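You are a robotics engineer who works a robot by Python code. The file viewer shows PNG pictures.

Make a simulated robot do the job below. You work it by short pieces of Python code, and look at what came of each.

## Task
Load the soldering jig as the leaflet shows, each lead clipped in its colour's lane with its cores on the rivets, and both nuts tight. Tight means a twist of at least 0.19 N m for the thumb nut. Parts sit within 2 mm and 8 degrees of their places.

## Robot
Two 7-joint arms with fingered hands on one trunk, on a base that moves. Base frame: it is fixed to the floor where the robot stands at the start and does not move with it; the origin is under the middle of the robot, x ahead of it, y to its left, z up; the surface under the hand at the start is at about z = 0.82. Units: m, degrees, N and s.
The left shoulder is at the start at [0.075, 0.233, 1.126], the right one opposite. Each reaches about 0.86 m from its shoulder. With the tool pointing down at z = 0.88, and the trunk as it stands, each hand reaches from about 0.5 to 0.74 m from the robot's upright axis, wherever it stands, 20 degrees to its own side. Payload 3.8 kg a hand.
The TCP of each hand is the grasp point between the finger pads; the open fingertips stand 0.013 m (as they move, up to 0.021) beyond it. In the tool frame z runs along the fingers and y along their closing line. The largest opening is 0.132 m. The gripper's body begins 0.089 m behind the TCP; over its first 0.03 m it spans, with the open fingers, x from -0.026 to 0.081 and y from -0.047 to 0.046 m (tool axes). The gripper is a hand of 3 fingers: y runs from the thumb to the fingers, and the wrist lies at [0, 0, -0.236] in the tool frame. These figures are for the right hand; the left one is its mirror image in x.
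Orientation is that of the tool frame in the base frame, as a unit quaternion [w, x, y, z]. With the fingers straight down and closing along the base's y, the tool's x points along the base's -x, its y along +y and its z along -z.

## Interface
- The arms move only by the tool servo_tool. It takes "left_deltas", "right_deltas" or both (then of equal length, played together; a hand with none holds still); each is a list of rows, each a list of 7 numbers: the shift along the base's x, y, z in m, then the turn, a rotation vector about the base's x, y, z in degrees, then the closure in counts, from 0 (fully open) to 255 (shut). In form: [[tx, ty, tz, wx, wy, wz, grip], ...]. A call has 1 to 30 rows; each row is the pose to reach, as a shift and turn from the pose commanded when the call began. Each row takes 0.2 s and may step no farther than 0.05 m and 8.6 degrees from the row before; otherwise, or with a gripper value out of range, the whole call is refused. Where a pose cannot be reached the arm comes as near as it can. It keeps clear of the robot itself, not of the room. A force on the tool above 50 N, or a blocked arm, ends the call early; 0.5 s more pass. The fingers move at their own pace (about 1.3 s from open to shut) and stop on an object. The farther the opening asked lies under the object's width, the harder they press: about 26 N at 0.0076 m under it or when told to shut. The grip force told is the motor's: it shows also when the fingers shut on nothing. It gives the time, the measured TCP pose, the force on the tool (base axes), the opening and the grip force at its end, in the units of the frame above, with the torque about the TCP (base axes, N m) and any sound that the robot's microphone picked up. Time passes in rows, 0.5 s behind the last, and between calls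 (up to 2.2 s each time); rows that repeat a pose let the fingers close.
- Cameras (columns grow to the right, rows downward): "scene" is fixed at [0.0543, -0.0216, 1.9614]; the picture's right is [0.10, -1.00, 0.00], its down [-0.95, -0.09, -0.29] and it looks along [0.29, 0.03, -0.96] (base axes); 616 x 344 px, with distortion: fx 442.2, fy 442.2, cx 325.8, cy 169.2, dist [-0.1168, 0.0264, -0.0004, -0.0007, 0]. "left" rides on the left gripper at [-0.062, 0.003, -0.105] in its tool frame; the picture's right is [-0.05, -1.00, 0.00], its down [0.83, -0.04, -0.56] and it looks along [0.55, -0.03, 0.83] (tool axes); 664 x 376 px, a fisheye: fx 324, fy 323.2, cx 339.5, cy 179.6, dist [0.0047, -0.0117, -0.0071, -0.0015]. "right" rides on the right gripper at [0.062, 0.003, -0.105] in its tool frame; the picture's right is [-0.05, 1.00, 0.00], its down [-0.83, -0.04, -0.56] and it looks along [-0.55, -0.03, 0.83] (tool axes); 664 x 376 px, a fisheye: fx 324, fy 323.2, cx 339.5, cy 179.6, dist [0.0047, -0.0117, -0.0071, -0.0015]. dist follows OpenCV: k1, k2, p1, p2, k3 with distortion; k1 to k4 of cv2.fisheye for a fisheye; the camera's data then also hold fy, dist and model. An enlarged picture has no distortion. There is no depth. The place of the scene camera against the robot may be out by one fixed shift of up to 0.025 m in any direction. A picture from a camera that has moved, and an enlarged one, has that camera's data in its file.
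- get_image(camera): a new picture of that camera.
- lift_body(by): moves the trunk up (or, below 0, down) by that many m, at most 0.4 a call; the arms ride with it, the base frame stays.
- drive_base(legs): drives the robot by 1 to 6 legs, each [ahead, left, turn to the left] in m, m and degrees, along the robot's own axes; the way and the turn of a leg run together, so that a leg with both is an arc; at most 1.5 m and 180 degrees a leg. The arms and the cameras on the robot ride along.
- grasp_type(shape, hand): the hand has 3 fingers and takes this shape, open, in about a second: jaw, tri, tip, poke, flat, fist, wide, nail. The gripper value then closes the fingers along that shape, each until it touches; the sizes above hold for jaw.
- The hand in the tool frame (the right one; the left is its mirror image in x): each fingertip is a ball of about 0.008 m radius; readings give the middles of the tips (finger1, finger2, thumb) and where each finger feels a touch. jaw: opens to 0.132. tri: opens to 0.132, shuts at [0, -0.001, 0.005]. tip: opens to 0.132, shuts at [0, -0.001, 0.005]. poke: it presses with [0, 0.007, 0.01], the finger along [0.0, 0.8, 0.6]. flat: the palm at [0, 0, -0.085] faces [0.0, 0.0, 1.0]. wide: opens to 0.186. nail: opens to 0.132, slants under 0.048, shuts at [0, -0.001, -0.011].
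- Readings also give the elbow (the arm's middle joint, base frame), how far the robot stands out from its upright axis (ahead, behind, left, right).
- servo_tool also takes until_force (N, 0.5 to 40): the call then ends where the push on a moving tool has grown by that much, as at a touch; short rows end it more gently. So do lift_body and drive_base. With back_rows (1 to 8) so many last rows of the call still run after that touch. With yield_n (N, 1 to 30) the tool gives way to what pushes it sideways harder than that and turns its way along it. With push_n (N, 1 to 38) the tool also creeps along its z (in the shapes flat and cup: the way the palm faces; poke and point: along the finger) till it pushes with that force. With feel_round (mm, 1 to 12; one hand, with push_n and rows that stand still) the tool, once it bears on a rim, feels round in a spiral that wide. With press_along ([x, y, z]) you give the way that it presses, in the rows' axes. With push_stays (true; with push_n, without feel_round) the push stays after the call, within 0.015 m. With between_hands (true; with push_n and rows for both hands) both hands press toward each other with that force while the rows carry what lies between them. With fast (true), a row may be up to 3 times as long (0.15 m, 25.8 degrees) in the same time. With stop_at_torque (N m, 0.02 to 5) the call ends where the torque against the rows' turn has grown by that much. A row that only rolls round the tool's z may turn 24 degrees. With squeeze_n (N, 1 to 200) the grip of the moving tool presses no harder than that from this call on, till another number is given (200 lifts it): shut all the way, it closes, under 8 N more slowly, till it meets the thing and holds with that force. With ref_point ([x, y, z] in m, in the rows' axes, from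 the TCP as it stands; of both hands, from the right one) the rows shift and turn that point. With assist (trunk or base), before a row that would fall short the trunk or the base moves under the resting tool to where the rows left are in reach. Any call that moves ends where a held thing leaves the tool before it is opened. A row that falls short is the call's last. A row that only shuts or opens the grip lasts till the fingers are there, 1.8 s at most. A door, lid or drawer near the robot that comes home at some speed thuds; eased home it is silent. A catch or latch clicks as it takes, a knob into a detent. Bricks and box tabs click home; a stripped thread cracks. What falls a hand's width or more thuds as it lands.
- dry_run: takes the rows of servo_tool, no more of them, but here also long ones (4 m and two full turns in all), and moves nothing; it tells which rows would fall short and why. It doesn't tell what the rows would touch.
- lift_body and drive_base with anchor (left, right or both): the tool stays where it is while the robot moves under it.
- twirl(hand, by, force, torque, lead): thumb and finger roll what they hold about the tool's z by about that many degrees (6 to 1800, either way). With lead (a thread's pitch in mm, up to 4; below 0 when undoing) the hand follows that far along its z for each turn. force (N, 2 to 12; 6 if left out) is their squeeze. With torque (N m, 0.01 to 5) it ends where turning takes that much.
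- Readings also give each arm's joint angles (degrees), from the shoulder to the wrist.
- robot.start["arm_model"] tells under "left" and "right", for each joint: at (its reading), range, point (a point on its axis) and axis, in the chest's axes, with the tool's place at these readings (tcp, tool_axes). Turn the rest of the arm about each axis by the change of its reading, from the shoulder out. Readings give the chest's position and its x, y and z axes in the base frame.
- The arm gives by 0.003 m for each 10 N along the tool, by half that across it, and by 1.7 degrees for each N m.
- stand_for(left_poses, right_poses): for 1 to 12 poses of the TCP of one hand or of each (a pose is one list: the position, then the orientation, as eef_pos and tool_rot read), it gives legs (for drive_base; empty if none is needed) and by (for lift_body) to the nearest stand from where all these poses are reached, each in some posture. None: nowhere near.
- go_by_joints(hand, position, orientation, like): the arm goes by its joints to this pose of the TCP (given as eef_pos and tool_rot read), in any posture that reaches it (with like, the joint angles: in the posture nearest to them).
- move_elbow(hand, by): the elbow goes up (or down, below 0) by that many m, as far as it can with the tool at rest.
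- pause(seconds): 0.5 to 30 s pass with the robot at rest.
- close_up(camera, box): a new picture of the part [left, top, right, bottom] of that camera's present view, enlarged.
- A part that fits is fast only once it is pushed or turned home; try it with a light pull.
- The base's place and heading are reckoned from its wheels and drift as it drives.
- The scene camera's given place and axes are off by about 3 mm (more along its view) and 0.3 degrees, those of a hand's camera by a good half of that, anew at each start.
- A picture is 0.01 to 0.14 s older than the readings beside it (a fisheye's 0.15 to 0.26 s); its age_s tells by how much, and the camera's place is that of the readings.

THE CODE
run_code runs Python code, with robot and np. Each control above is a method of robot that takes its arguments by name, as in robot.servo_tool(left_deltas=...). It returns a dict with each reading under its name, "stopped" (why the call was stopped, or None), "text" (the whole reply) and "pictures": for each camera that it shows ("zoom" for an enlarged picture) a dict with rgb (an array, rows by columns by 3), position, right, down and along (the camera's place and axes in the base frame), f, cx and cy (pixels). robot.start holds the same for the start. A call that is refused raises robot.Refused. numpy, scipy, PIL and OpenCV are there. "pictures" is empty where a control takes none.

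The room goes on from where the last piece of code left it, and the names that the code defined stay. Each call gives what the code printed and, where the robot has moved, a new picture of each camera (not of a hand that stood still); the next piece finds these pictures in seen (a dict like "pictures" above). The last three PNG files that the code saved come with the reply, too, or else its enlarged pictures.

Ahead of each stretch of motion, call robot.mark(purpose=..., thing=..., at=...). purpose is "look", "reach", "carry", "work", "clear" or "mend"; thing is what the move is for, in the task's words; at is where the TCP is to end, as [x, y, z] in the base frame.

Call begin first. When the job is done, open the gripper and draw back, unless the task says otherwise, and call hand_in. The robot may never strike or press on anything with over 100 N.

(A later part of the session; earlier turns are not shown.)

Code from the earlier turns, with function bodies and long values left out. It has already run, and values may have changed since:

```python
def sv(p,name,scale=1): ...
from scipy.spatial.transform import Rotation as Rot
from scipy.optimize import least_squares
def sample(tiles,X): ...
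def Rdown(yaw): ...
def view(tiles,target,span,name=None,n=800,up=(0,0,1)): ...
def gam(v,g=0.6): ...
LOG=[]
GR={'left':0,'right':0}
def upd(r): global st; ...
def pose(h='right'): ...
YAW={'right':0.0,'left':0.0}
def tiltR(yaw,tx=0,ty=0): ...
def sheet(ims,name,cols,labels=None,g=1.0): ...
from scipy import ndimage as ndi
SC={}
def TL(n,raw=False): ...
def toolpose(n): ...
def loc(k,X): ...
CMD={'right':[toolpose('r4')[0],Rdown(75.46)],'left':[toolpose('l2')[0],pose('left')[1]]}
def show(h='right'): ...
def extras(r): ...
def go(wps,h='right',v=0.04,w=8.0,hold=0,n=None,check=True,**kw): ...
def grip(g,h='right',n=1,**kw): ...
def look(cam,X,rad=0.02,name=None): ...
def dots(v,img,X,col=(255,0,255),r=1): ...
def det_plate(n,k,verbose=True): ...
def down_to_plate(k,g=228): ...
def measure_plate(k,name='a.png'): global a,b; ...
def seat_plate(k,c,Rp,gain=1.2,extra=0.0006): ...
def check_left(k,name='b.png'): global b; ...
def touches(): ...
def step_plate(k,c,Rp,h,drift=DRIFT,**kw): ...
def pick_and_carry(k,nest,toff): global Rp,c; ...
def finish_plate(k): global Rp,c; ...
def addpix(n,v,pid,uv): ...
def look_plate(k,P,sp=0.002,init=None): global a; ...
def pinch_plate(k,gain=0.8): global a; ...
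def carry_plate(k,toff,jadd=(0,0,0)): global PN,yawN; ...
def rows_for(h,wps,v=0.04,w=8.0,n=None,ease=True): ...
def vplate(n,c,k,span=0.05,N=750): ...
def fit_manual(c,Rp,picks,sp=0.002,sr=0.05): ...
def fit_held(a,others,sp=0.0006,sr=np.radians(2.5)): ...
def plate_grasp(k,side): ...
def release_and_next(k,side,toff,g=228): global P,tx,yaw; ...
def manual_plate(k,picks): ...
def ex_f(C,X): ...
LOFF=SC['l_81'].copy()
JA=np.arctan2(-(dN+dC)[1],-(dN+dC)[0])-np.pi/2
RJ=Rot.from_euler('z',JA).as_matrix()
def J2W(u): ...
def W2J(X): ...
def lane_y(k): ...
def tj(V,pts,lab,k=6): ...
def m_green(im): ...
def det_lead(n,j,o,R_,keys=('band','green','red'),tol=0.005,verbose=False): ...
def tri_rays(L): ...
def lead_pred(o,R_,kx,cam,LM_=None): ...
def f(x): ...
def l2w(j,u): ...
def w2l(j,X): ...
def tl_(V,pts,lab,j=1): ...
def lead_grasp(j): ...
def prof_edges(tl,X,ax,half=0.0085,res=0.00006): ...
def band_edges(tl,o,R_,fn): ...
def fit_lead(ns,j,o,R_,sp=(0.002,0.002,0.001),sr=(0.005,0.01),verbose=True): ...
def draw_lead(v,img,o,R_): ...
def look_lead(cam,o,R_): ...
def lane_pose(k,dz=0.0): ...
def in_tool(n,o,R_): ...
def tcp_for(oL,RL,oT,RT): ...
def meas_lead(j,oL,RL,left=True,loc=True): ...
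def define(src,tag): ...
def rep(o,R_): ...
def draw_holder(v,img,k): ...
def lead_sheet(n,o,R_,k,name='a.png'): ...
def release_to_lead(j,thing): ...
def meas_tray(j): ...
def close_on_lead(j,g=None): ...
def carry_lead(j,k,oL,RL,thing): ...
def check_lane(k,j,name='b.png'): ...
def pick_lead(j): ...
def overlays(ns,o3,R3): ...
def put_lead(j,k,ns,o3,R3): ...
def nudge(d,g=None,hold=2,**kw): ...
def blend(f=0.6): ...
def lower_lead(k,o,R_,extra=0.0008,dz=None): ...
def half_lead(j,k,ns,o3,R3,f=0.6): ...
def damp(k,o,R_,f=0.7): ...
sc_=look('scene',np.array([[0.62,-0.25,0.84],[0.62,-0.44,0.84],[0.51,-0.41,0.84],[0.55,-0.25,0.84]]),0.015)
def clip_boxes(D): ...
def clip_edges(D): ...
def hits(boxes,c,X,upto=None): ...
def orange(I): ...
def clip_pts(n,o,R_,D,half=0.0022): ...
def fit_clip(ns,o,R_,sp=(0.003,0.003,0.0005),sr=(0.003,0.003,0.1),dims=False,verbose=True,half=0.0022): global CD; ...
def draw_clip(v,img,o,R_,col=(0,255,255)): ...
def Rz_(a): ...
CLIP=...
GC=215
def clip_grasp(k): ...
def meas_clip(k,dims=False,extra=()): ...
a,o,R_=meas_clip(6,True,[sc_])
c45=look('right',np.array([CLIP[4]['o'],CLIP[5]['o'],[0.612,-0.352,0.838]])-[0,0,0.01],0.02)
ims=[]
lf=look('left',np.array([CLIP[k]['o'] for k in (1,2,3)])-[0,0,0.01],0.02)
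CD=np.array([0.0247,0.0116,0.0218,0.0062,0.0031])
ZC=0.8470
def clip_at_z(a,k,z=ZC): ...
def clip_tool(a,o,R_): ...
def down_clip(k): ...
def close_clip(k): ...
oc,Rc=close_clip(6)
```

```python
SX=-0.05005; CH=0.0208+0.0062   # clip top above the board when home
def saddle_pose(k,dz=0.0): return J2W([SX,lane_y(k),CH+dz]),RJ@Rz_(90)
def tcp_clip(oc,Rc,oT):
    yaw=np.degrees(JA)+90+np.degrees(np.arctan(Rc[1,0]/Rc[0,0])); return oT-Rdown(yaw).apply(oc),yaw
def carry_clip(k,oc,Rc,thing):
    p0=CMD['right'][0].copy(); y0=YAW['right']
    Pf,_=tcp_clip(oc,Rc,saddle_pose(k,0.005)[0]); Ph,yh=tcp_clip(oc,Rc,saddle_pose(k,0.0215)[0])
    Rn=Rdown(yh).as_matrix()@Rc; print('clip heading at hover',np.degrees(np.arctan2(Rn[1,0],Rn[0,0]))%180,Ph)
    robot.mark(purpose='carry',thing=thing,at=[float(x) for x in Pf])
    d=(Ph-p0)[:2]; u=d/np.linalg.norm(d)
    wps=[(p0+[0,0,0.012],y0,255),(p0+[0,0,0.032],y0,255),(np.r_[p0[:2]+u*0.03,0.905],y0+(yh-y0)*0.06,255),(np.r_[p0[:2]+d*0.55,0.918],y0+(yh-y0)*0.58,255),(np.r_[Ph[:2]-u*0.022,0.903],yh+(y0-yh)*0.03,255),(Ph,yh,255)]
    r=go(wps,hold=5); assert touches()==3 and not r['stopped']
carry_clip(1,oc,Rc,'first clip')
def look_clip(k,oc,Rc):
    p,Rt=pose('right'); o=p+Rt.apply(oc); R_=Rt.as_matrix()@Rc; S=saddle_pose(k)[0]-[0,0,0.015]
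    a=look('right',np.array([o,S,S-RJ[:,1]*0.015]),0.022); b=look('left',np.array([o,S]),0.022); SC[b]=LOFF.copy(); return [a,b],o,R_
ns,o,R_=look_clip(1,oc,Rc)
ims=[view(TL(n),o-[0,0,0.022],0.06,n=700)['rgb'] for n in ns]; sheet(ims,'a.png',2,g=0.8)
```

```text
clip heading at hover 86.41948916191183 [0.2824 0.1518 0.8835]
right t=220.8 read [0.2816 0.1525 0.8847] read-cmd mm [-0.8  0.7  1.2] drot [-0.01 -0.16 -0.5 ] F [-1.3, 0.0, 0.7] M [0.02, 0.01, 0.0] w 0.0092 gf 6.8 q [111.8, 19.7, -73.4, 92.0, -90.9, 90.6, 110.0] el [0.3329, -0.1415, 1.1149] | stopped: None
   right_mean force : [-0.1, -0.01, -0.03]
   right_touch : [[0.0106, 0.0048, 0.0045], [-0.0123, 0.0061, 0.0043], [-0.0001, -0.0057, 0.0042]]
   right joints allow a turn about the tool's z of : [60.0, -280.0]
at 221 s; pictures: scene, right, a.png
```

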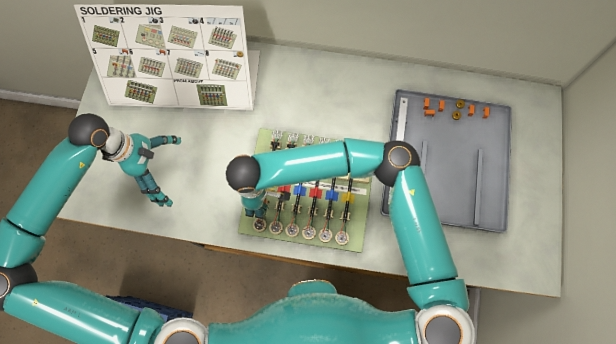

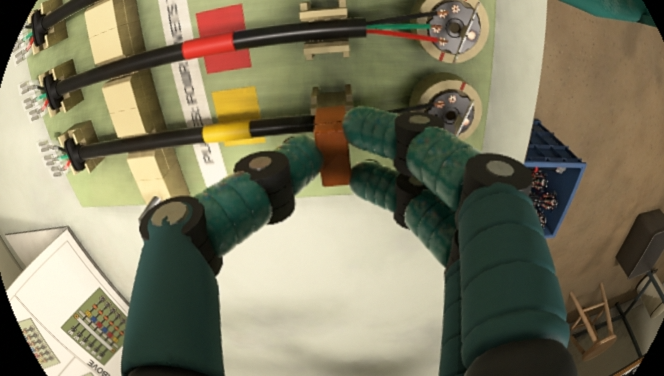

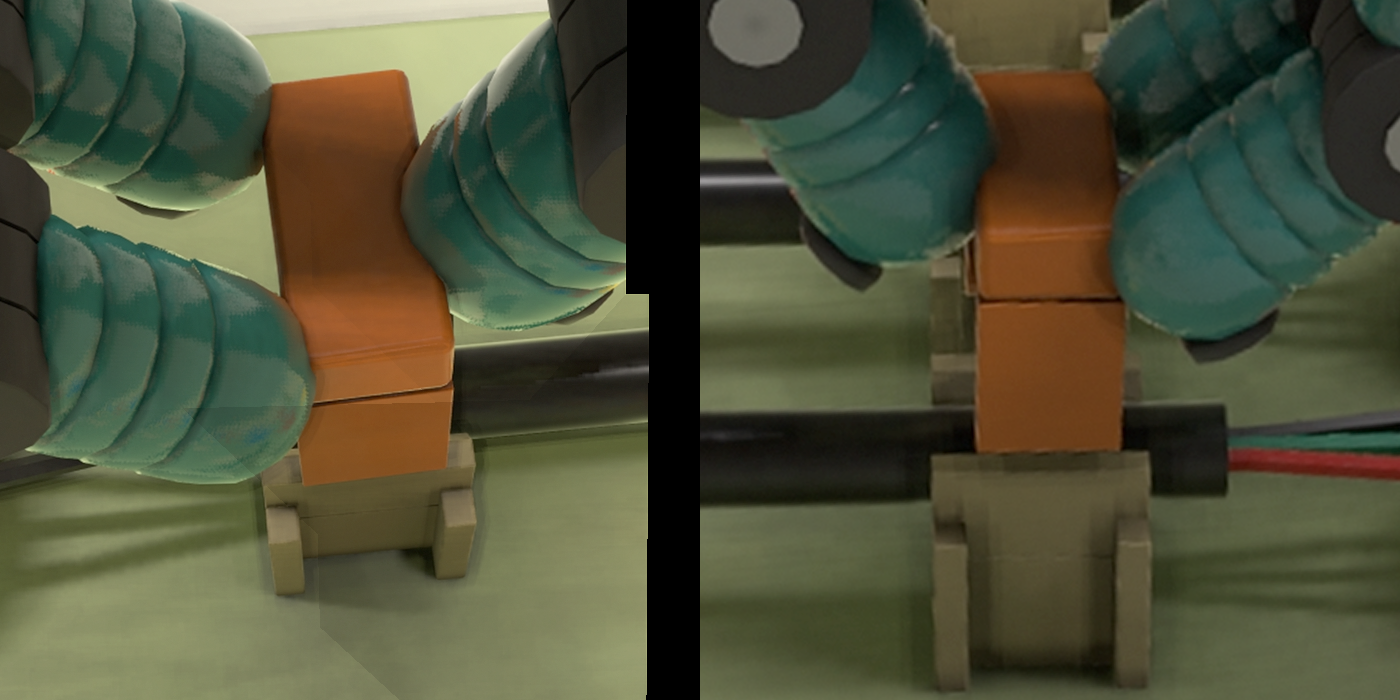

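```python
def saddle_boxes(k):
    y=lane_y(k); B=[]
    for s in (-1,1):
        B.append((np.array([-0.0592,y+min(s*0.0049,s*0.0089),0]),np.array([-0.0409,y+max(s*0.0049,s*0.0089),0.0208])))
        for x0,x1 in ((-0.0592,-0.0565),(-0.0437,-0.0409)): B.append((np.array([x0,y+min(s*0.0089,s*0.0125),0]),np.array([x1,y+max(s*0.0089,s*0.0125),0.0156])))
    return B
def saddle_edges(k,s):
    y=lane_y(k); E=[([-0.0592,y+s*0.0089,0.0208],[-0.0409,y+s*0.0089,0.0208]),([-0.0565,y+s*0.0089,0.012],[-0.0437,y+s*0.0089,0.012])]
    for x0,x1 in ((-0.0592,-0.0565),(-0.0437,-0.0409)):
        E+=[([x0,y+s*0.0125,0.0156],[x1,y+s*0.0125,0.0156]),([x0,y+s*0.0125,0],[x1,y+s*0.0125,0])]
        for x in (x0,x1): E+=[([x,y+s*0.0125,0],[x,y+s*0.0125,0.0156]),([x,y+s*0.0089,0.0156],[x,y+s*0.0125,0.0156])]
    for x in (-0.0592,-0.0409): E+=[([x,y+s*0.0089,0.0156],[x,y+s*0.0089,0.0208]),([x,y+s*0.0089,0.0208],[x,y+s*0.0060,0.0208])]
    return np.array(E)
def loc_saddle(n,ks,o=None,R_=None,sp=0.001,verbose=True):
    if SC.get(n) is None: SC[n]=np.zeros(6)
    s0=SC[n][:3].copy()
    for it,half in enumerate((0.0014,0.0009,0.0006)):
        tl=TL(n); cam=tl[0]['position']; A=[];b=[]; s=np.arange(-half-0.0004,half+0.0004,0.00004)
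        for k in ks:
            sd_=np.sign(W2J(cam)[1]-lane_y(k))
            for a_,b_ in saddle_edges(k,sd_):
                ln=np.linalg.norm(b_-a_); m=max(int(ln/0.002),1); ax=RJ@(b_-a_)/ln
                for t in (np.arange(m)+0.5)/m:
                    X=J2W(a_+(b_-a_)*t); e=np.cross(ax,X-cam); e/=np.linalg.norm(e)
                    if o is not None and hits(clip_boxes(CD),R_.T@(cam-o),(X+np.outer([-0.0008,0,0.0008],e)-o)@R_,1.0).any(): continue
                    I=np.mean([sample(tl,X+ax*q+np.outer(s,e)) for q in (-0.0003,0,0.0003)],0)
                    if (I.sum(1)==0).any() or ((I[:,1]-I[:,0])/(I[:,1]+5)>0.3).any() or (orange(I)>0.2).any(): continue
                    g=np.linalg.norm(ndi.gaussian_filter1d(np.log(I+15),2.0,axis=0,order=1),axis=1)[10:-10]; i=(g*(1-0.4*(s[10:-10]/half)**2)).argmax()
                    if g[i]>0.012 and 0<i<len(g)-1: A.append(e); b.append(s[10:-10][i])
        A=np.array(A); b=np.array(b)
        r_=least_squares(lambda x:np.r_[(A@x+b)/0.00015,(SC[n][:3]+x-s0)/sp],np.zeros(3),x_scale=1e-3,loss='cauchy'); SC[n]=SC[n]+np.r_[r_.x,0,0,0]
    if verbose: print('saddle loc',n,len(b),'pts, moved',((SC[n][:3]-s0)*1e3).round(2),'total',(SC[n][:3]*1e3).round(2),'med %.2f mm'%(np.median(np.abs(A@r_.x+b))*1e3))
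def draw_saddle(v,img,k):
    for a_,b_ in saddle_edges(k,np.sign(W2J(v['position'])[1]-lane_y(k))):
        dots(v,img,J2W(a_+np.outer(np.linspace(0,1,int(np.linalg.norm(b_-a_)/0.001)+2),b_-a_)),(255,0,255),1)
# seam line on the end face as a further clip feature
_clip_pts=clip_pts; _clip_edges=clip_edges
def clip_edges(D):
    L,W,H,B,T=D; return np.concatenate([_clip_edges(D),np.array([([s*L/2,-W/2,-B],[s*L/2,W/2,-B]) for s in (-1,1)])])
def clip_pts(n,o,R_,D,half=0.0022):
    out=[p for p in _clip_pts(n,o,R_,D,half) if p[1]<24]; tl=TL(n); cam=tl[0]['position']; c=R_.T@(cam-o)
    if abs(c[0])>abs(c[1])*1.5 and n[0]!='s':
        ie=24+int(c[0]>0); a_,b_=clip_edges(D)[ie]; s=np.arange(-0.0012,0.0012,0.00004)
        for t in np.linspace(0.2,0.8,7):
            X=o+R_@(a_+(b_-a_)*t); e=np.cross(R_[:,1],X-cam); e/=np.linalg.norm(e); I=sample(tl,X+np.outer(s,e))
            if (orange(I[[0,5,-5,-1]])<0.2).any(): continue
            g=ndi.gaussian_filter1d(I[:,0],1.5); i=g.argmin()
            if 6<i<len(s)-7 and g[i]<0.8*min(g[i-7:i].max(),g[i:i+8].max()): out.append((n,ie,t,X+e*s[i],e,cam))
    return out
def rep_clip(k,o,R_):
    oT,RT=saddle_pose(k); D=RJ.T@R_; sg=np.sign(D[1,0]); foot=o-R_[:,2]*CD[2]
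    print('clip vs home (jig mm): top',(RJ.T@(o-oT)*1e3).round(2),'foot',(RJ.T@(foot-oT+[0,0,CD[2]])*1e3).round(2),'yaw %.2f'%np.degrees(np.arctan2(-D[0,0]*sg,D[1,0]*sg)),'lean x,y',np.degrees(D[:2,2]).round(2))
def clip_sheet(ns,k,o,R_,name='a.png'):
    ims=[]
    for n in ns:
        v=view(TL(n),(o+saddle_pose(k)[0])/2-[0,0,0.013],0.05,n=700); img=gam(v['rgb'],0.8).copy(); draw_clip(v,img,o,R_); draw_saddle(v,img,k); ims.append(img)
    sheet(ims,name,2)
for n in ns: loc_saddle(n,[1],o,R_)
o,R_=fit_clip(ns,o,R_,sp=(0.002,0.002,0.002),sr=(0.05,0.05,0.05)); rep_clip(1,o,R_); clip_tool(ns[0],o,R_); clip_sheet(ns,1,o,R_)
```

```text
saddle loc r_151 49 pts, moved [ 0.09 -0.18 -1.02] total [ 0.09 -0.18 -1.02] med 0.08 mm
saddle loc l_152 55 pts, moved [-0.25 -0.74 -0.54] total [ 0.02 -0.9  -0.7 ] med 0.08 mm
clip fit {'r_151': 60, 'l_152': 46} med 0.63 o [0.2823 0.1527 0.8808] shift [ 0.4   0.94 -1.63] sd [0.05 0.05 0.05] yaw 88.22 up [-0.53  1.88]
clip vs home (jig mm): top [-0.53  1.63 21.03] foot [-0.28  0.93 21.04] yaw 1.80 lean x,y [-0.64  1.85]
clip in tool [-0.28 -0.16  2.3 ] yaw -3.16 up [-1.98  0.65]
at 221 s; pictures: a.png
```

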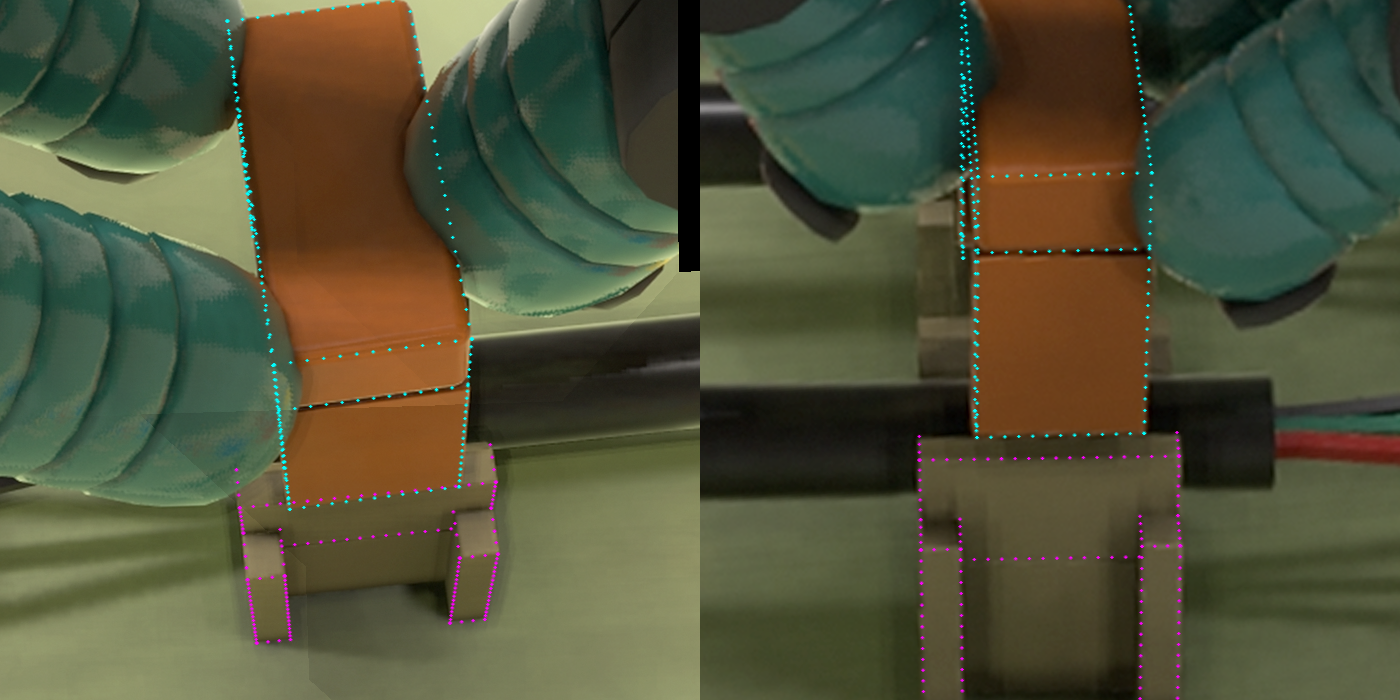

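```python
def servo_obj(o,R_,oT,RT,fx=0.85,fr=1.0,v=0.003,hold=2,minrot=0.4,g=255,**kw):
    """move so that the held object (o,R_) goes to (oT,RT)"""
    rv=Rot.from_matrix(RT@R_.T).as_rotvec(degrees=True)*fr; rv[np.abs(rv)<minrot]=0; D=Rot.from_rotvec(rv,degrees=True)
    p,Rc_=CMD['right']; d=(oT-o)*[fx,fx,1]; Pn=o+d+D.apply(p-o); yn=YAW['right']+rv[2]
    t=(Rdown(yn).inv()*D*Rc_).as_rotvec(degrees=True); print('servo shift',((Pn-p)*1e3).round(2),'rot',rv.round(2))
    return go([(Pn,yn,g,t[0],t[1])],v=v,hold=hold,**kw)
def clip_target(k,R_,dz):
    oT,RT=saddle_pose(k,dz)
    if RT[:,0]@R_[:,0]<0: RT=RT@Rz_(180)
    return oT,RT
def meas_held_clip(k,oc,Rc):
    ns,o,R_=look_clip(k,oc,Rc)
    for n in ns: loc_saddle(n,[k],o,R_,sp=0.0005)
    o,R_=fit_clip(ns,o,R_,sp=(0.002,0.002,0.002),sr=(0.05,0.05,0.05)); rep_clip(k,o,R_); oc,Rc=clip_tool(ns[0],o,R_); clip_sheet(ns,k,o,R_); return ns,o,R_,oc,Rc
oc,Rc=in_tool(ns[0],o,R_)
r=servo_obj(o,R_,*clip_target(1,R_,0.0178),fx=0.7)
ns,o,R_,oc,Rc=meas_held_clip(1,oc,Rc)
```

```text
servo shift [ 0.29 -1.26 -3.26] rot [ 1.89  0.5  -1.81]
right t=222.0 read [0.2839 0.1502 0.88  ] read-cmd mm [ 1.2 -0.3 -0.3] drot [ 0.09 -0.08 -0.6 ] F [0.0, -0.6, -0.2] M [0.0, 0.04, -0.01] w 0.0072 gf 7.5 q [110.6, 21.1, -73.0, 93.7, -91.7, 89.1, 111.8] el [0.334, -0.1512, 1.1136] | stopped: None
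   right_mean force : [0.06, 0.05, -0.04]
   right_touch : [[0.0107, 0.0049, 0.0045], [-0.0118, 0.0059, 0.0053], [0.0006, -0.0061, 0.0047]]
   right joints allow a turn about the tool's z of : [60.0, -280.0]
saddle loc r_153 41 pts, moved [-0.31  1.36 -0.85] total [-0.31  1.36 -0.85] med 0.05 mm
saddle loc l_154 47 pts, moved [-0.09 -0.15 -0.09] total [ 0.17 -0.31 -0.25] med 0.13 mm
clip fit {'r_153': 49, 'l_154': 58} med 0.59 o [0.283  0.1519 0.878 ] shift [-1.11  1.33  0.31] sd [0.04 0.05 0.06] yaw 85.46 up [-2.33 -2.5 ]
clip vs home (jig mm): top [ 0.15  0.86 18.24] foot [ 0.98  1.87 18.27] yaw -0.96 lean x,y [-2.17 -2.65]
clip in tool [ 0.15 -0.09  2.  ] yaw -2.13 up [0.81 2.65]
at 222 s; pictures: scene, a.png
```

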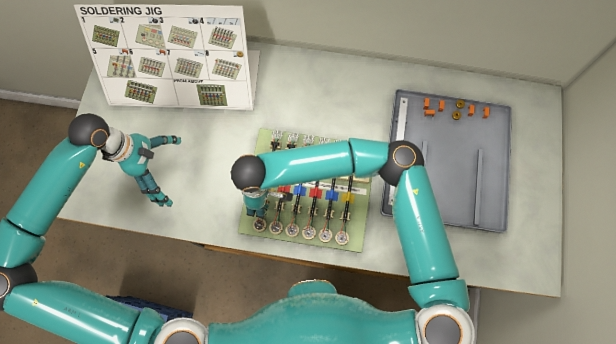

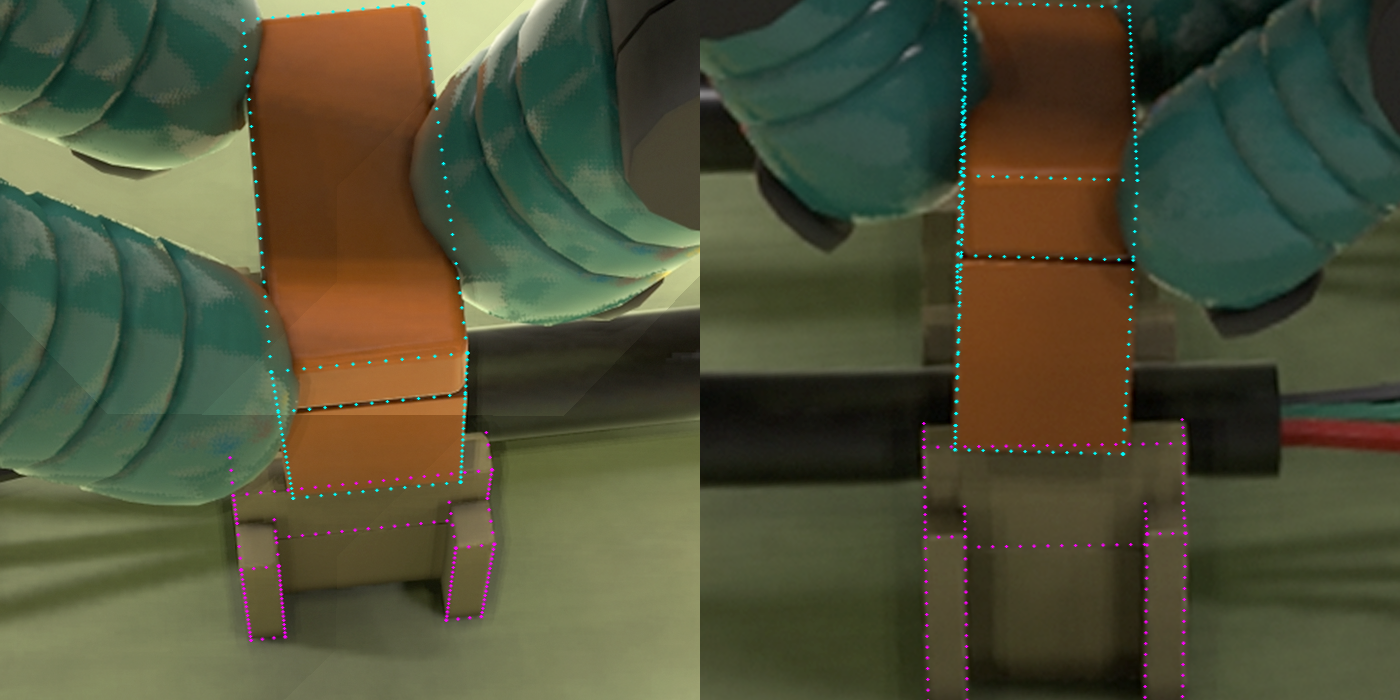

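```python
_clip_pts2=clip_pts
RB=0.0008
def clip_pts(n,o,R_,D,half=0.0022):
    out=[]; E=clip_edges(D)
    for p in _clip_pts2(n,o,R_,D,half):
        a_,b_=E[p[1]]
        if p[1]<24 and a_[2]>-1e-6 and b_[2]>-1e-6:
            e=np.abs(R_.T@p[4]); p=(p[0],p[1],p[2],p[3]+p[4]*RB*max(e.sum()-1,0),p[4],p[5])
        out.append(p)
    return out
for nn in (['r_147','s_144'],):
    for k in (4,5): fit_clip(nn,CLIP[k]['o'],CLIP[k]['R'],dims=True,sp=(0.003,0.003,0.001))
fit_clip(['r_149'],CLIP[6]['o'],CLIP[6]['R'],dims=True,sp=(0.003,0.003,0.0003),sr=(0.001,0.001,0.05))
o_,R__=fit_clip(ns,o,R_,sp=(0.002,0.002,0.002),sr=(0.05,0.05,0.05),dims=True); rep_clip(1,o_,R__); clip_tool(ns[0],o_,R__)
v=view(TL(ns[0]),o-[0,0,0.008],0.032,n=900); img=gam(v['rgb'],0.8).copy(); draw_clip(v,img,o_,R__); sv(img,'a.png')
```

```text
clip fit {'r_147': 58, 's_144': 58} med 0.38 o [ 0.5967 -0.3831  0.8483] shift [-0.68  0.35  1.8 ] sd [0.05 0.03 0.1 ] yaw -3.67 up [0.05 0.05] dims [24.66 11.5  22.32  6.76  3.2 ] [0.08 0.08 0.2  0.2  0.1 ]
clip fit {'r_147': 44, 's_144': 58} med 0.43 o [ 0.594  -0.4248  0.8485] shift [-0.83  0.55  1.98] sd [0.06 0.04 0.13] yaw -4.11 up [-0.05 -0.12] dims [24.7  11.55 21.78  6.21  2.58] [0.1  0.07 0.24 0.33 0.19]
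clip fit {'r_149': 94} med 0.10 o [ 0.5248 -0.3954  0.8471] shift [0.01 0.22 0.02] sd [0.05 0.2  0.3 ] yaw 107.93 up [ 0.5  -0.16] dims [24.8  11.82 21.84  6.57  3.05] [0.24 0.06 0.57 0.5  1.  ]
clip fit {'r_153': 50, 'l_154': 62} med 0.32 o [0.283  0.1519 0.8784] shift [-0.01  0.01  0.38] sd [0.04 0.07 0.12] yaw 85.36 up [-2.1  -2.68] dims [24.67 11.82 22.02  6.72  3.19] [0.17 0.05 0.24 0.22 1.  ]
clip vs home (jig mm): top [ 0.14  0.87 18.62] foot [ 0.88  1.94 18.66] yaw -1.06 lean x,y [-1.93 -2.81]
clip in tool [ 0.13 -0.07  1.62] yaw -2.03 up [0.96 2.4 ]
at 222 s; pictures: a.png
```

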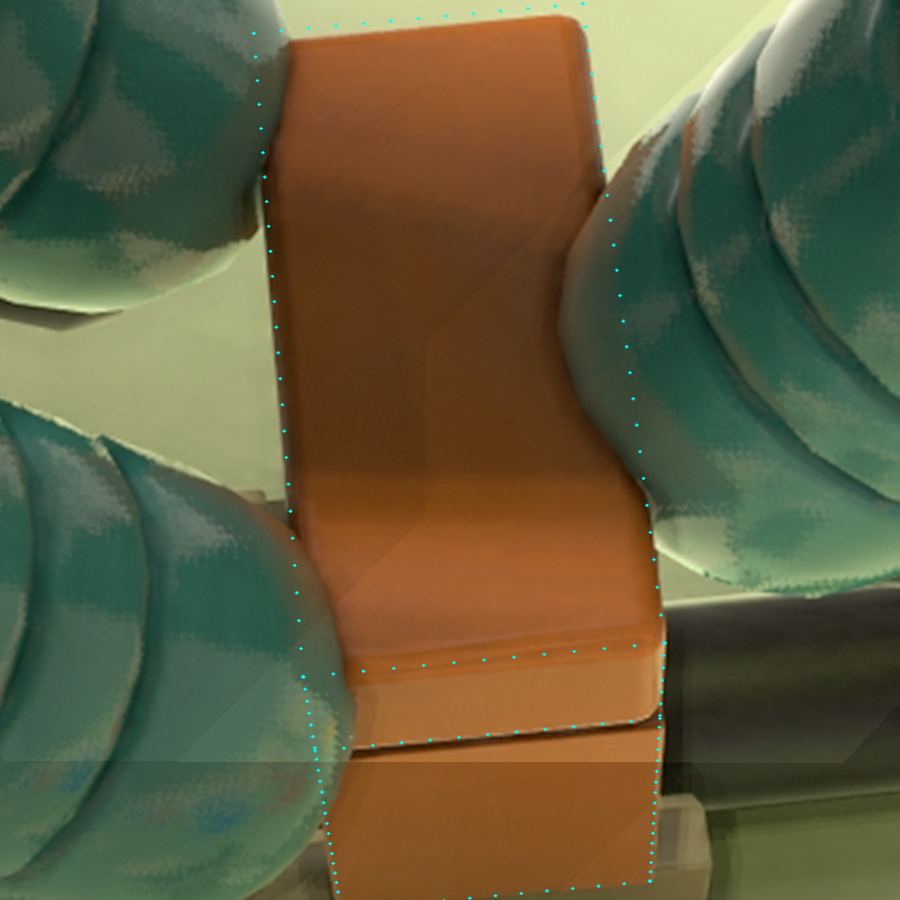

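```python
CD=np.array([0.02475,0.0118,0.022,0.0066,0.0032]); CH=0.0274
o_,R__=fit_clip(['r_150'],CLIP[6]['o'],CLIP[6]['R'],sp=(0.002,0.002,0.0005),sr=(0.05,0.05,0.05)); clip_tool('r_150',o_,R__)
o_,R__=fit_clip(['r_151','l_152'],np.array([0.2823,0.1527,0.8810]),RJ@Rz_(91.5),sp=(0.002,0.002,0.002),sr=(0.05,0.05,0.05)); rep_clip(1,o_,R__); clip_tool('r_151',o_,R__)
o,R_=fit_clip(ns,o,R_,sp=(0.002,0.002,0.002),sr=(0.05,0.05,0.05)); rep_clip(1,o,R_); oc,Rc=clip_tool(ns[0],o,R_)
for l in LOG[-4:]: print(l['right_fingertips'],l['right_grip_width'])
```

```text
clip fit {'r_150': 68} med 0.27 o [ 0.5246 -0.3955  0.8469] shift [-0.21  0.1  -0.18] sd [0.06 0.15 0.26] yaw 109.71 up [ 0.21 -0.4 ]
clip in tool [ 0.21 -0.39  2.3 ] yaw -1.70 up [ 0.2  -0.14]
clip fit {'r_151': 68, 'l_152': 45} med 0.37 o [0.2823 0.1527 0.8812] shift [0.02 0.04 0.16] sd [0.04 0.05 0.05] yaw 88.00 up [-0.73  1.94]
clip vs home (jig mm): top [-0.55  1.69 20.98] foot [-0.23  0.97 21.  ] yaw 1.58 lean x,y [-0.85  1.89]
clip in tool [-0.34 -0.13  1.95] yaw -2.94 up [-2.01  0.86]
clip fit {'r_153': 49, 'l_154': 62} med 0.40 o [0.283  0.1519 0.8784] shift [-0.01  0.03  0.35] sd [0.04 0.05 0.05] yaw 85.36 up [-2.11 -2.64]
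clip vs home (jig mm): top [ 0.14  0.89 18.19] foot [ 0.89  1.95 18.23] yaw -1.06 lean x,y [-1.94 -2.76]
clip in tool [ 0.11 -0.07  1.65] yaw -2.03 up [0.91 2.41]
[[0.012, 0.0175, 0.0046], [-0.0115, 0.0182, 0.0056], [0.0001, -0.0191, 0.0035]] 0.0207
[[0.012, 0.0118, 0.0053], [-0.0116, 0.0126, 0.005], [-0.0004, -0.0131, 0.0048]] 0.0087
[[0.012, 0.0118, 0.0053], [-0.0116, 0.0126, 0.005], [-0.0005, -0.012, 0.0042]] 0.0092
[[0.0122, 0.0113, 0.0052], [-0.012, 0.0121, 0.0052], [0.0007, -0.013, 0.0043]] 0.0072
at 222 s; pictures: none, as the robot has not moved
```

```python
for n in ('r_150','r_151','r_153'):
    p,Rt=toolpose(n); o_,R__=fit_clip([n],p+Rt@np.array([0.0002,-0.0002,0.002]),Rt@Rc,sp=(0.002,0.002,0.0005),sr=(0.05,0.05,0.05)); clip_tool(n,o_,R__)
    print(np.degrees(Rt[:,2]).round(2))
for n in ('l_152','l_154'):
    o0_={'l_152':np.array([0.2823,0.1527,0.8812]),'l_154':o}[n]
    o_,R__=fit_clip([n],o0_,R_,sp=(0.002,0.0005,0.002),sr=(0.05,0.05,0.05)); rep_clip(1,o_,R__)
```

```text
clip fit {'r_150': 69} med 0.27 o [ 0.5246 -0.3956  0.847 ] shift [ 0.19  0.03 -0.27] sd [0.05 0.15 0.26] yaw 109.72 up [ 0.2  -0.43]
clip in tool [ 0.23 -0.39  2.27] yaw -1.71 up [ 0.23 -0.12]
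[ -0.02   0.25 -57.3 ]
clip fit {'r_151': 74} med 0.28 o [0.2823 0.1526 0.8815] shift [-0.08  0.36  0.37] sd [0.04 0.14 0.26] yaw 87.96 up [-0.93  1.73]
clip in tool [-0.15 -0.09  1.63] yaw -2.90 up [-1.79  1.04]
[  0.05   0.14 -57.3 ]
clip fit {'r_153': 50} med 0.22 o [0.283  0.152  0.8782] shift [-0.11  0.17  0.14] sd [0.05 0.15 0.25] yaw 85.69 up [-2.01 -2.89]
clip in tool [ 0.04 -0.07  1.87] yaw -2.37 up [1.16 2.27]
[ -0.39   2.01 -57.26]
clip fit {'l_152': 81} med 0.96 o [0.2823 0.1529 0.8812] shift [0.03 0.17 0.05] sd [0.1  0.49 0.33] yaw 85.44 up [1.49 1.99]
clip vs home (jig mm): top [-0.55  1.82 21.06] foot [-1.07  1.03 21.08] yaw -0.98 lean x,y [1.36 2.08]
clip fit {'l_154': 79} med 0.36 o [0.283  0.152  0.8784] shift [0.03 0.07 0.05] sd [0.07 0.46 0.31] yaw 85.16 up [-1.97 -2.41]
clip vs home (jig mm): top [ 0.17  0.96 18.24] foot [ 0.86  1.93 18.27] yaw -1.26 lean x,y [-1.81 -2.53]
at 222 s; pictures: none, as the robot has not moved
```

```python
def servo_clip(k,o,R_,dz,fx=0.8,fr=0.7,**kw):
    oT,RT=clip_target(k,R_,dz); foot=o-R_[:,2]*0.018
    return servo_obj(foot,R_,oT-[0,0,0.018],RT,fx=fx,fr=fr,**kw)
def two_step_clip(k,o,R_,dz0,dz1,fx=0.8,fr=0.7,until=3.0):
    oT,RT=clip_target(k,R_,dz1); foot=o-R_[:,2]*0.018; oT=oT-[0,0,0.018]
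    rv=Rot.from_matrix(RT@R_.T).as_rotvec(degrees=True)*fr; rv[np.abs(rv)<0.5]=0; D=Rot.from_rotvec(rv,degrees=True)
    p,Rc_=CMD['right']; Pn=foot+(oT-foot)*[fx,fx,1]+D.apply(p-foot); yn=YAW['right']+rv[2]; t=(Rdown(yn).inv()*D*Rc_).as_rotvec(degrees=True)
    print('servo shift',((Pn-p)*1e3).round(2),'rot',rv.round(2))
    r1,_=rows_for('right',[(Pn+[0,0,dz0-dz1],yn,255,t[0],t[1])],0.003,8.0); r2,K=rows_for('right',[(Pn,yn,255,t[0],t[1])],0.003,8.0)
    a_,b_=np.array(r1[-1]),np.array(r2[-1]); m=int(np.ceil((dz0-dz1)/0.002)); rows=r1+[list(a_+(b_-a_)*(i+1)/m) for i in range(m)]+[r2[-1]]*2
    r=upd(robot.servo_tool(right_deltas=[[float(x) for x in w] for w in rows],until_force=until)); YAW['right']=yn; CMD['right']=[Pn.copy(),tiltR(yn,t[0],t[1])]; show(); extras(r)
    if r['stopped']: CMD['right'][0][2]=pose('right')[0][2]
    return r
r=two_step_clip(1,o,R_,0.0172,0.0122)
ns,o,R_,oc,Rc=meas_held_clip(1,oc,Rc)
```

```text
servo shift [-0.16 -0.73 -5.94] rot [-1.86  1.46  0.77]
right t=223.4 read [0.2818 0.1503 0.8736] read-cmd mm [-0.8  0.5 -0.7] drot [-0.01 -0.08 -0.15] F [0.5, 1.1, -0.4] M [0.03, 0.01, 0.0] w 0.0071 gf 6.6 q [110.4, 19.9, -73.4, 91.0, -90.2, 90.1, 109.8] el [0.3321, -0.145, 1.1051] | stopped: None
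   right_mean force : [0.4, 0.4, 0.36]
   right_touch : [[0.0112, 0.0047, 0.004], [-0.0122, 0.0057, 0.0055], [-0.0004, -0.006, 0.0048]]
   right joints allow a turn about the tool's z of : [60.0, -280.0]
saddle loc r_155 38 pts, moved [-0.37 -0.19 -0.53] total [-0.37 -0.19 -0.53] med 0.07 mm
saddle loc l_156 51 pts, moved [-0.12 -0.23 -0.11] total [ 0.14 -0.39 -0.27] med 0.11 mm
clip fit {'r_155': 65, 'l_156': 59} med 0.43 o [0.2821 0.1504 0.8715] shift [ 0.32  0.21 -0.48] sd [0.05 0.05 0.05] yaw 86.16 up [ 1.48 -0.81]
clip vs home (jig mm): top [-0.6  -0.66 11.29] foot [-1.18 -0.39 11.29] yaw -0.26 lean x,y [ 1.53 -0.71]
clip in tool [-0.16 -0.46  2.27] yaw -2.45 up [0.73 0.43]
at 223 s; pictures: scene, right, a.png
```

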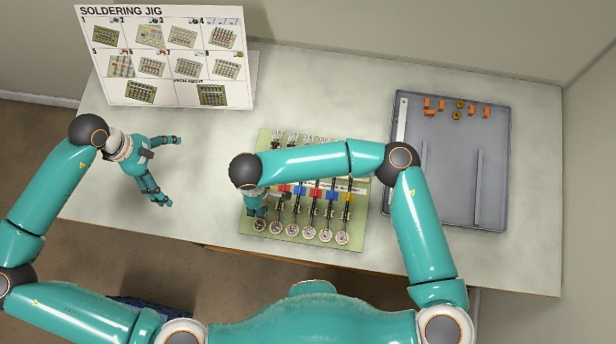

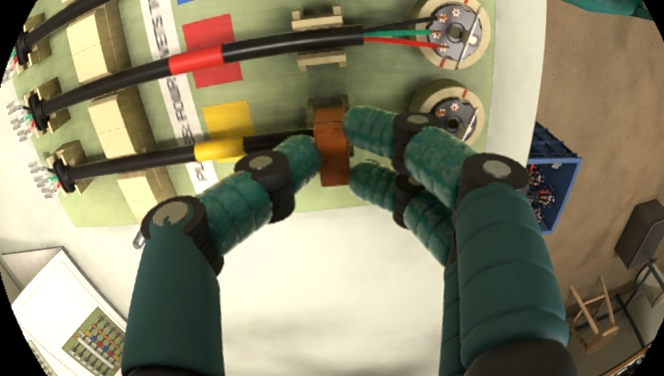

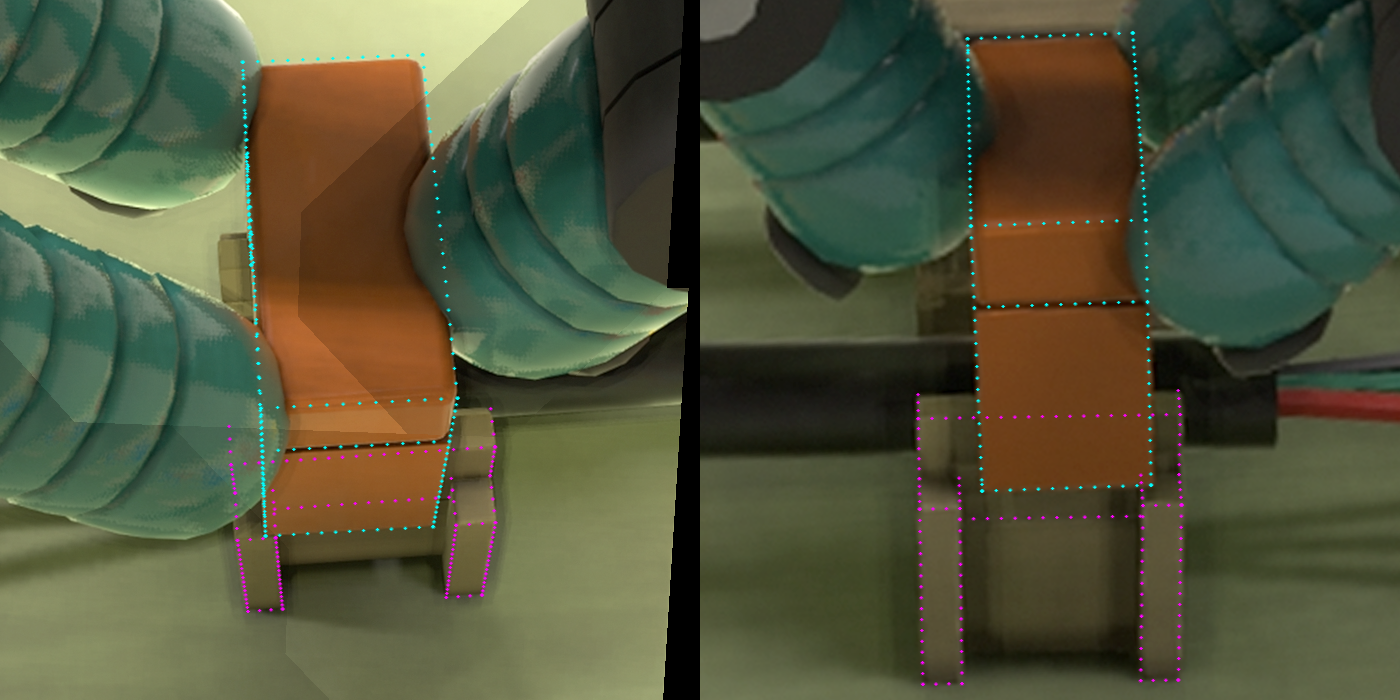

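```python
def rows_call(ds,g=255,**kw):
    ds=[RJ@np.array(d,float)*1e-3 for d in ds]
    r=upd(robot.servo_tool(right_deltas=[[*map(float,d),0,0,0,g] for d in ds],**kw)); CMD['right'][0]=CMD['right'][0]+ds[-1]; GR['right']=g; show(); extras(r)
    if r['stopped']: CMD['right'][0][2]=pose('right')[0][2]
    return r
r=rows_call([[0.7,0.2,0],[0.7,0.2,0],[0.7,0.2,-0.6],[0.7,0.2,-1.6],[0.7,0.2,-2.8],[0.7,0.2,-4.0],[0.7,0.2,-4.0],[0.7,0.2,-4.0]],until_force=3.0)
ns,o,R_,oc,Rc=meas_held_clip(1,oc,Rc)
```

```text
right t=225.2 read [0.283 0.15  0.872] read-cmd mm [-0.3  0.   1.7] drot [-0.01 -0.08 -0.32] F [0.2, 0.5, -0.2] M [0.02, -0.03, 0.03] w 0.0071 gf 6.6 q [110.1, 19.9, -73.7, 90.9, -90.5, 89.8, 109.6] el [0.3324, -0.1448, 1.1059] | stopped: None
   right_mean force : [0.45, 1.04, 0.36]
   right_touch : [[0.0106, 0.005, 0.0044], [-0.0123, 0.006, 0.0052], [0.0002, -0.0053, 0.0049]]
   right joints allow a turn about the tool's z of : [60.0, -280.0]
saddle loc r_157 34 pts, moved [ 0.43 -0.06 -0.46] total [ 0.43 -0.06 -0.46] med 0.08 mm
saddle loc l_158 41 pts, moved [-0.18 -0.26 -0.08] total [ 0.08 -0.42 -0.24] med 0.11 mm
clip fit {'r_157': 49, 'l_158': 49} med 0.49 o [0.2837 0.1502 0.8686] shift [ 0.32  0.06 -1.11] sd [0.05 0.05 0.06] yaw 86.08 up [ 1.65 -1.68]
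clip vs home (jig mm): top [ 1.   -0.78  8.42] foot [ 0.33 -0.17  8.44] yaw -0.34 lean x,y [ 1.75 -1.57]
clip in tool [-0.34 -0.46  2.38] yaw -2.31 up [1.62 0.14]
at 225 s; pictures: scene, right, a.png
```

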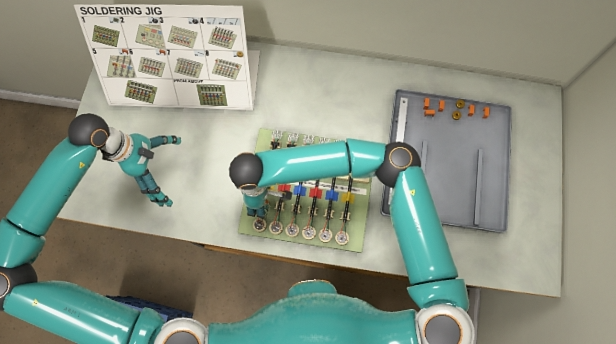

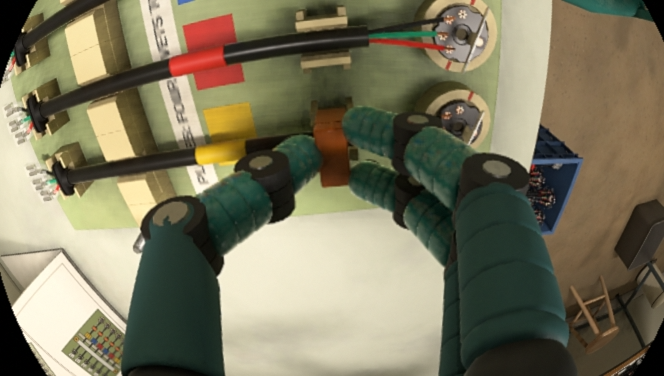

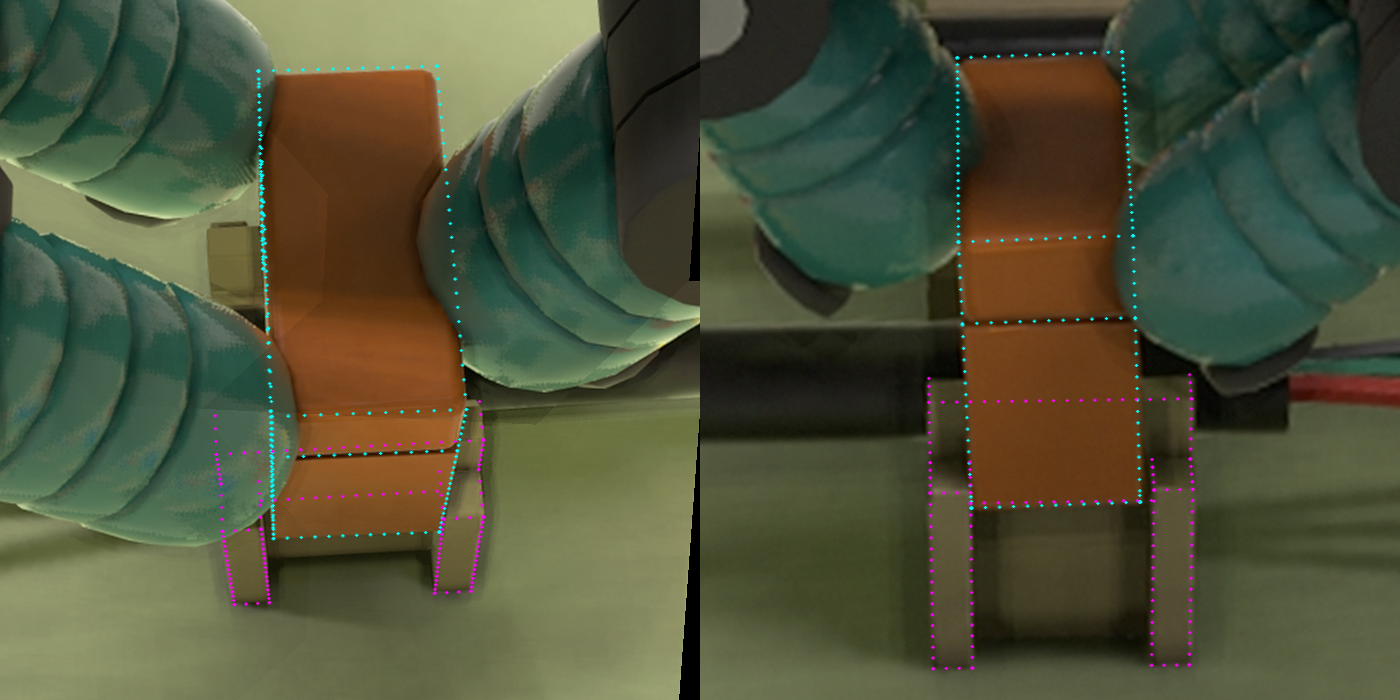

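```python
r=rows_call([[-0.2,0,-0.3],[-0.2,0,-0.3]],hold=None) if False else None
r=grip(GC); print(r['text'][-400:])
def meas_free_clip(k,dz=0.003):
    o,R_=saddle_pose(k,dz); S=o-[0,0,0.012]
    a=look('right',np.array([o,S,S-RJ[:,1]*0.015]),0.022); b=look('left',np.array([o,S]),0.022); SC[b]=LOFF.copy(); ns=[a,b]
    best=None
    for z in np.arange(-0.001,0.0101,0.001):
        oz=saddle_pose(k,z)[0]; sc=0
        for n in ns:
            Pn=clip_pts(n,oz,R_,CD,0.0014); E=clip_edges(CD)
            sc+=sum(abs((oz+R_@(E[p[1],0]*(1-p[2])+E[p[1],1]*p[2])-p[3])@p[4])<0.0006 for p in Pn)
        if best is None or sc>best[0]: best=(sc,oz)
    o=best[1]
    for n in ns: loc_saddle(n,[k],o,R_,sp=0.0005)
    o,R_=fit_clip(ns,o,R_,sp=(0.002,0.002,0.002),sr=(0.05,0.05,0.05)); rep_clip(k,o,R_); clip_tool(ns[0],o,R_); clip_sheet(ns,k,o,R_); return ns,o,R_
ns,o,R_=meas_free_clip(1)
```

```text
right t=226.5 read [0.2832 0.1496 0.8719] read-cmd mm [-0.1 -0.4  1.6] drot [-0.01 -0.08 -0.15] F [0.2, -0.6, -0.1] M [-0.02, -0.03, -0.02] w 0.0209 gf 0.1 q [110.0, 19.9, -73.7, 90.9, -90.5, 89.8, 109.6] el [0.3324, -0.1448, 1.1059] | stopped: None
   right_mean force : [-0.02, 0.34, -0.22]
   right joints allow a turn about the tool's z of : [60.0, -280.0]
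   tips [[0.0125, 0.0187, 0.006], [-0.0111, 0.018, 0.0049], [-0.0001, -0.0196, 0.0031]]
 19.9, -73.7, 90.9, -90.5, 89.8, 109.6]
right_elbow: [0.3324, -0.1448, 1.1059]
right joints allow a turn about the tool's z of: [60.0, -280.0]
trunk travel left (down, up): [-0.41, 0.072]
robot x, y, heading: [-0.085, -0.0276, 9.5]
stands out: [0.54, 0.28, 0.596, 0.305]
chest position: [-0.0593, -0.0217, 1.11]
chest axes: [[0.9121, 0.1477, -0.3823], [-0.1599, 0.9871, 0.0], [0.3774, 0.0611, 0.924]]
saddle loc r_159 34 pts, moved [ 0.43  0.04 -1.32] total [ 0.43  0.04 -1.32] med 0.06 mm
saddle loc l_160 32 pts, moved [-0.11 -0.24 -0.13] total [ 0.15 -0.4  -0.29] med 0.11 mm
clip fit {'r_159': 61, 'l_160': 98} med 0.40 o [0.283  0.1511 0.8604] shift [0.26 0.07 0.21] sd [0.03 0.05 0.06] yaw 86.11 up [-0.08  0.06]
clip vs home (jig mm): top [0.26 0.09 0.21] foot [0.29 0.06 0.21] yaw -0.31 lean x,y [-0.08  0.06]
clip in tool [-1.5   0.37  9.64] yaw -2.38 up [0.11 2.04]
at 226 s; pictures: scene, right, a.png
```

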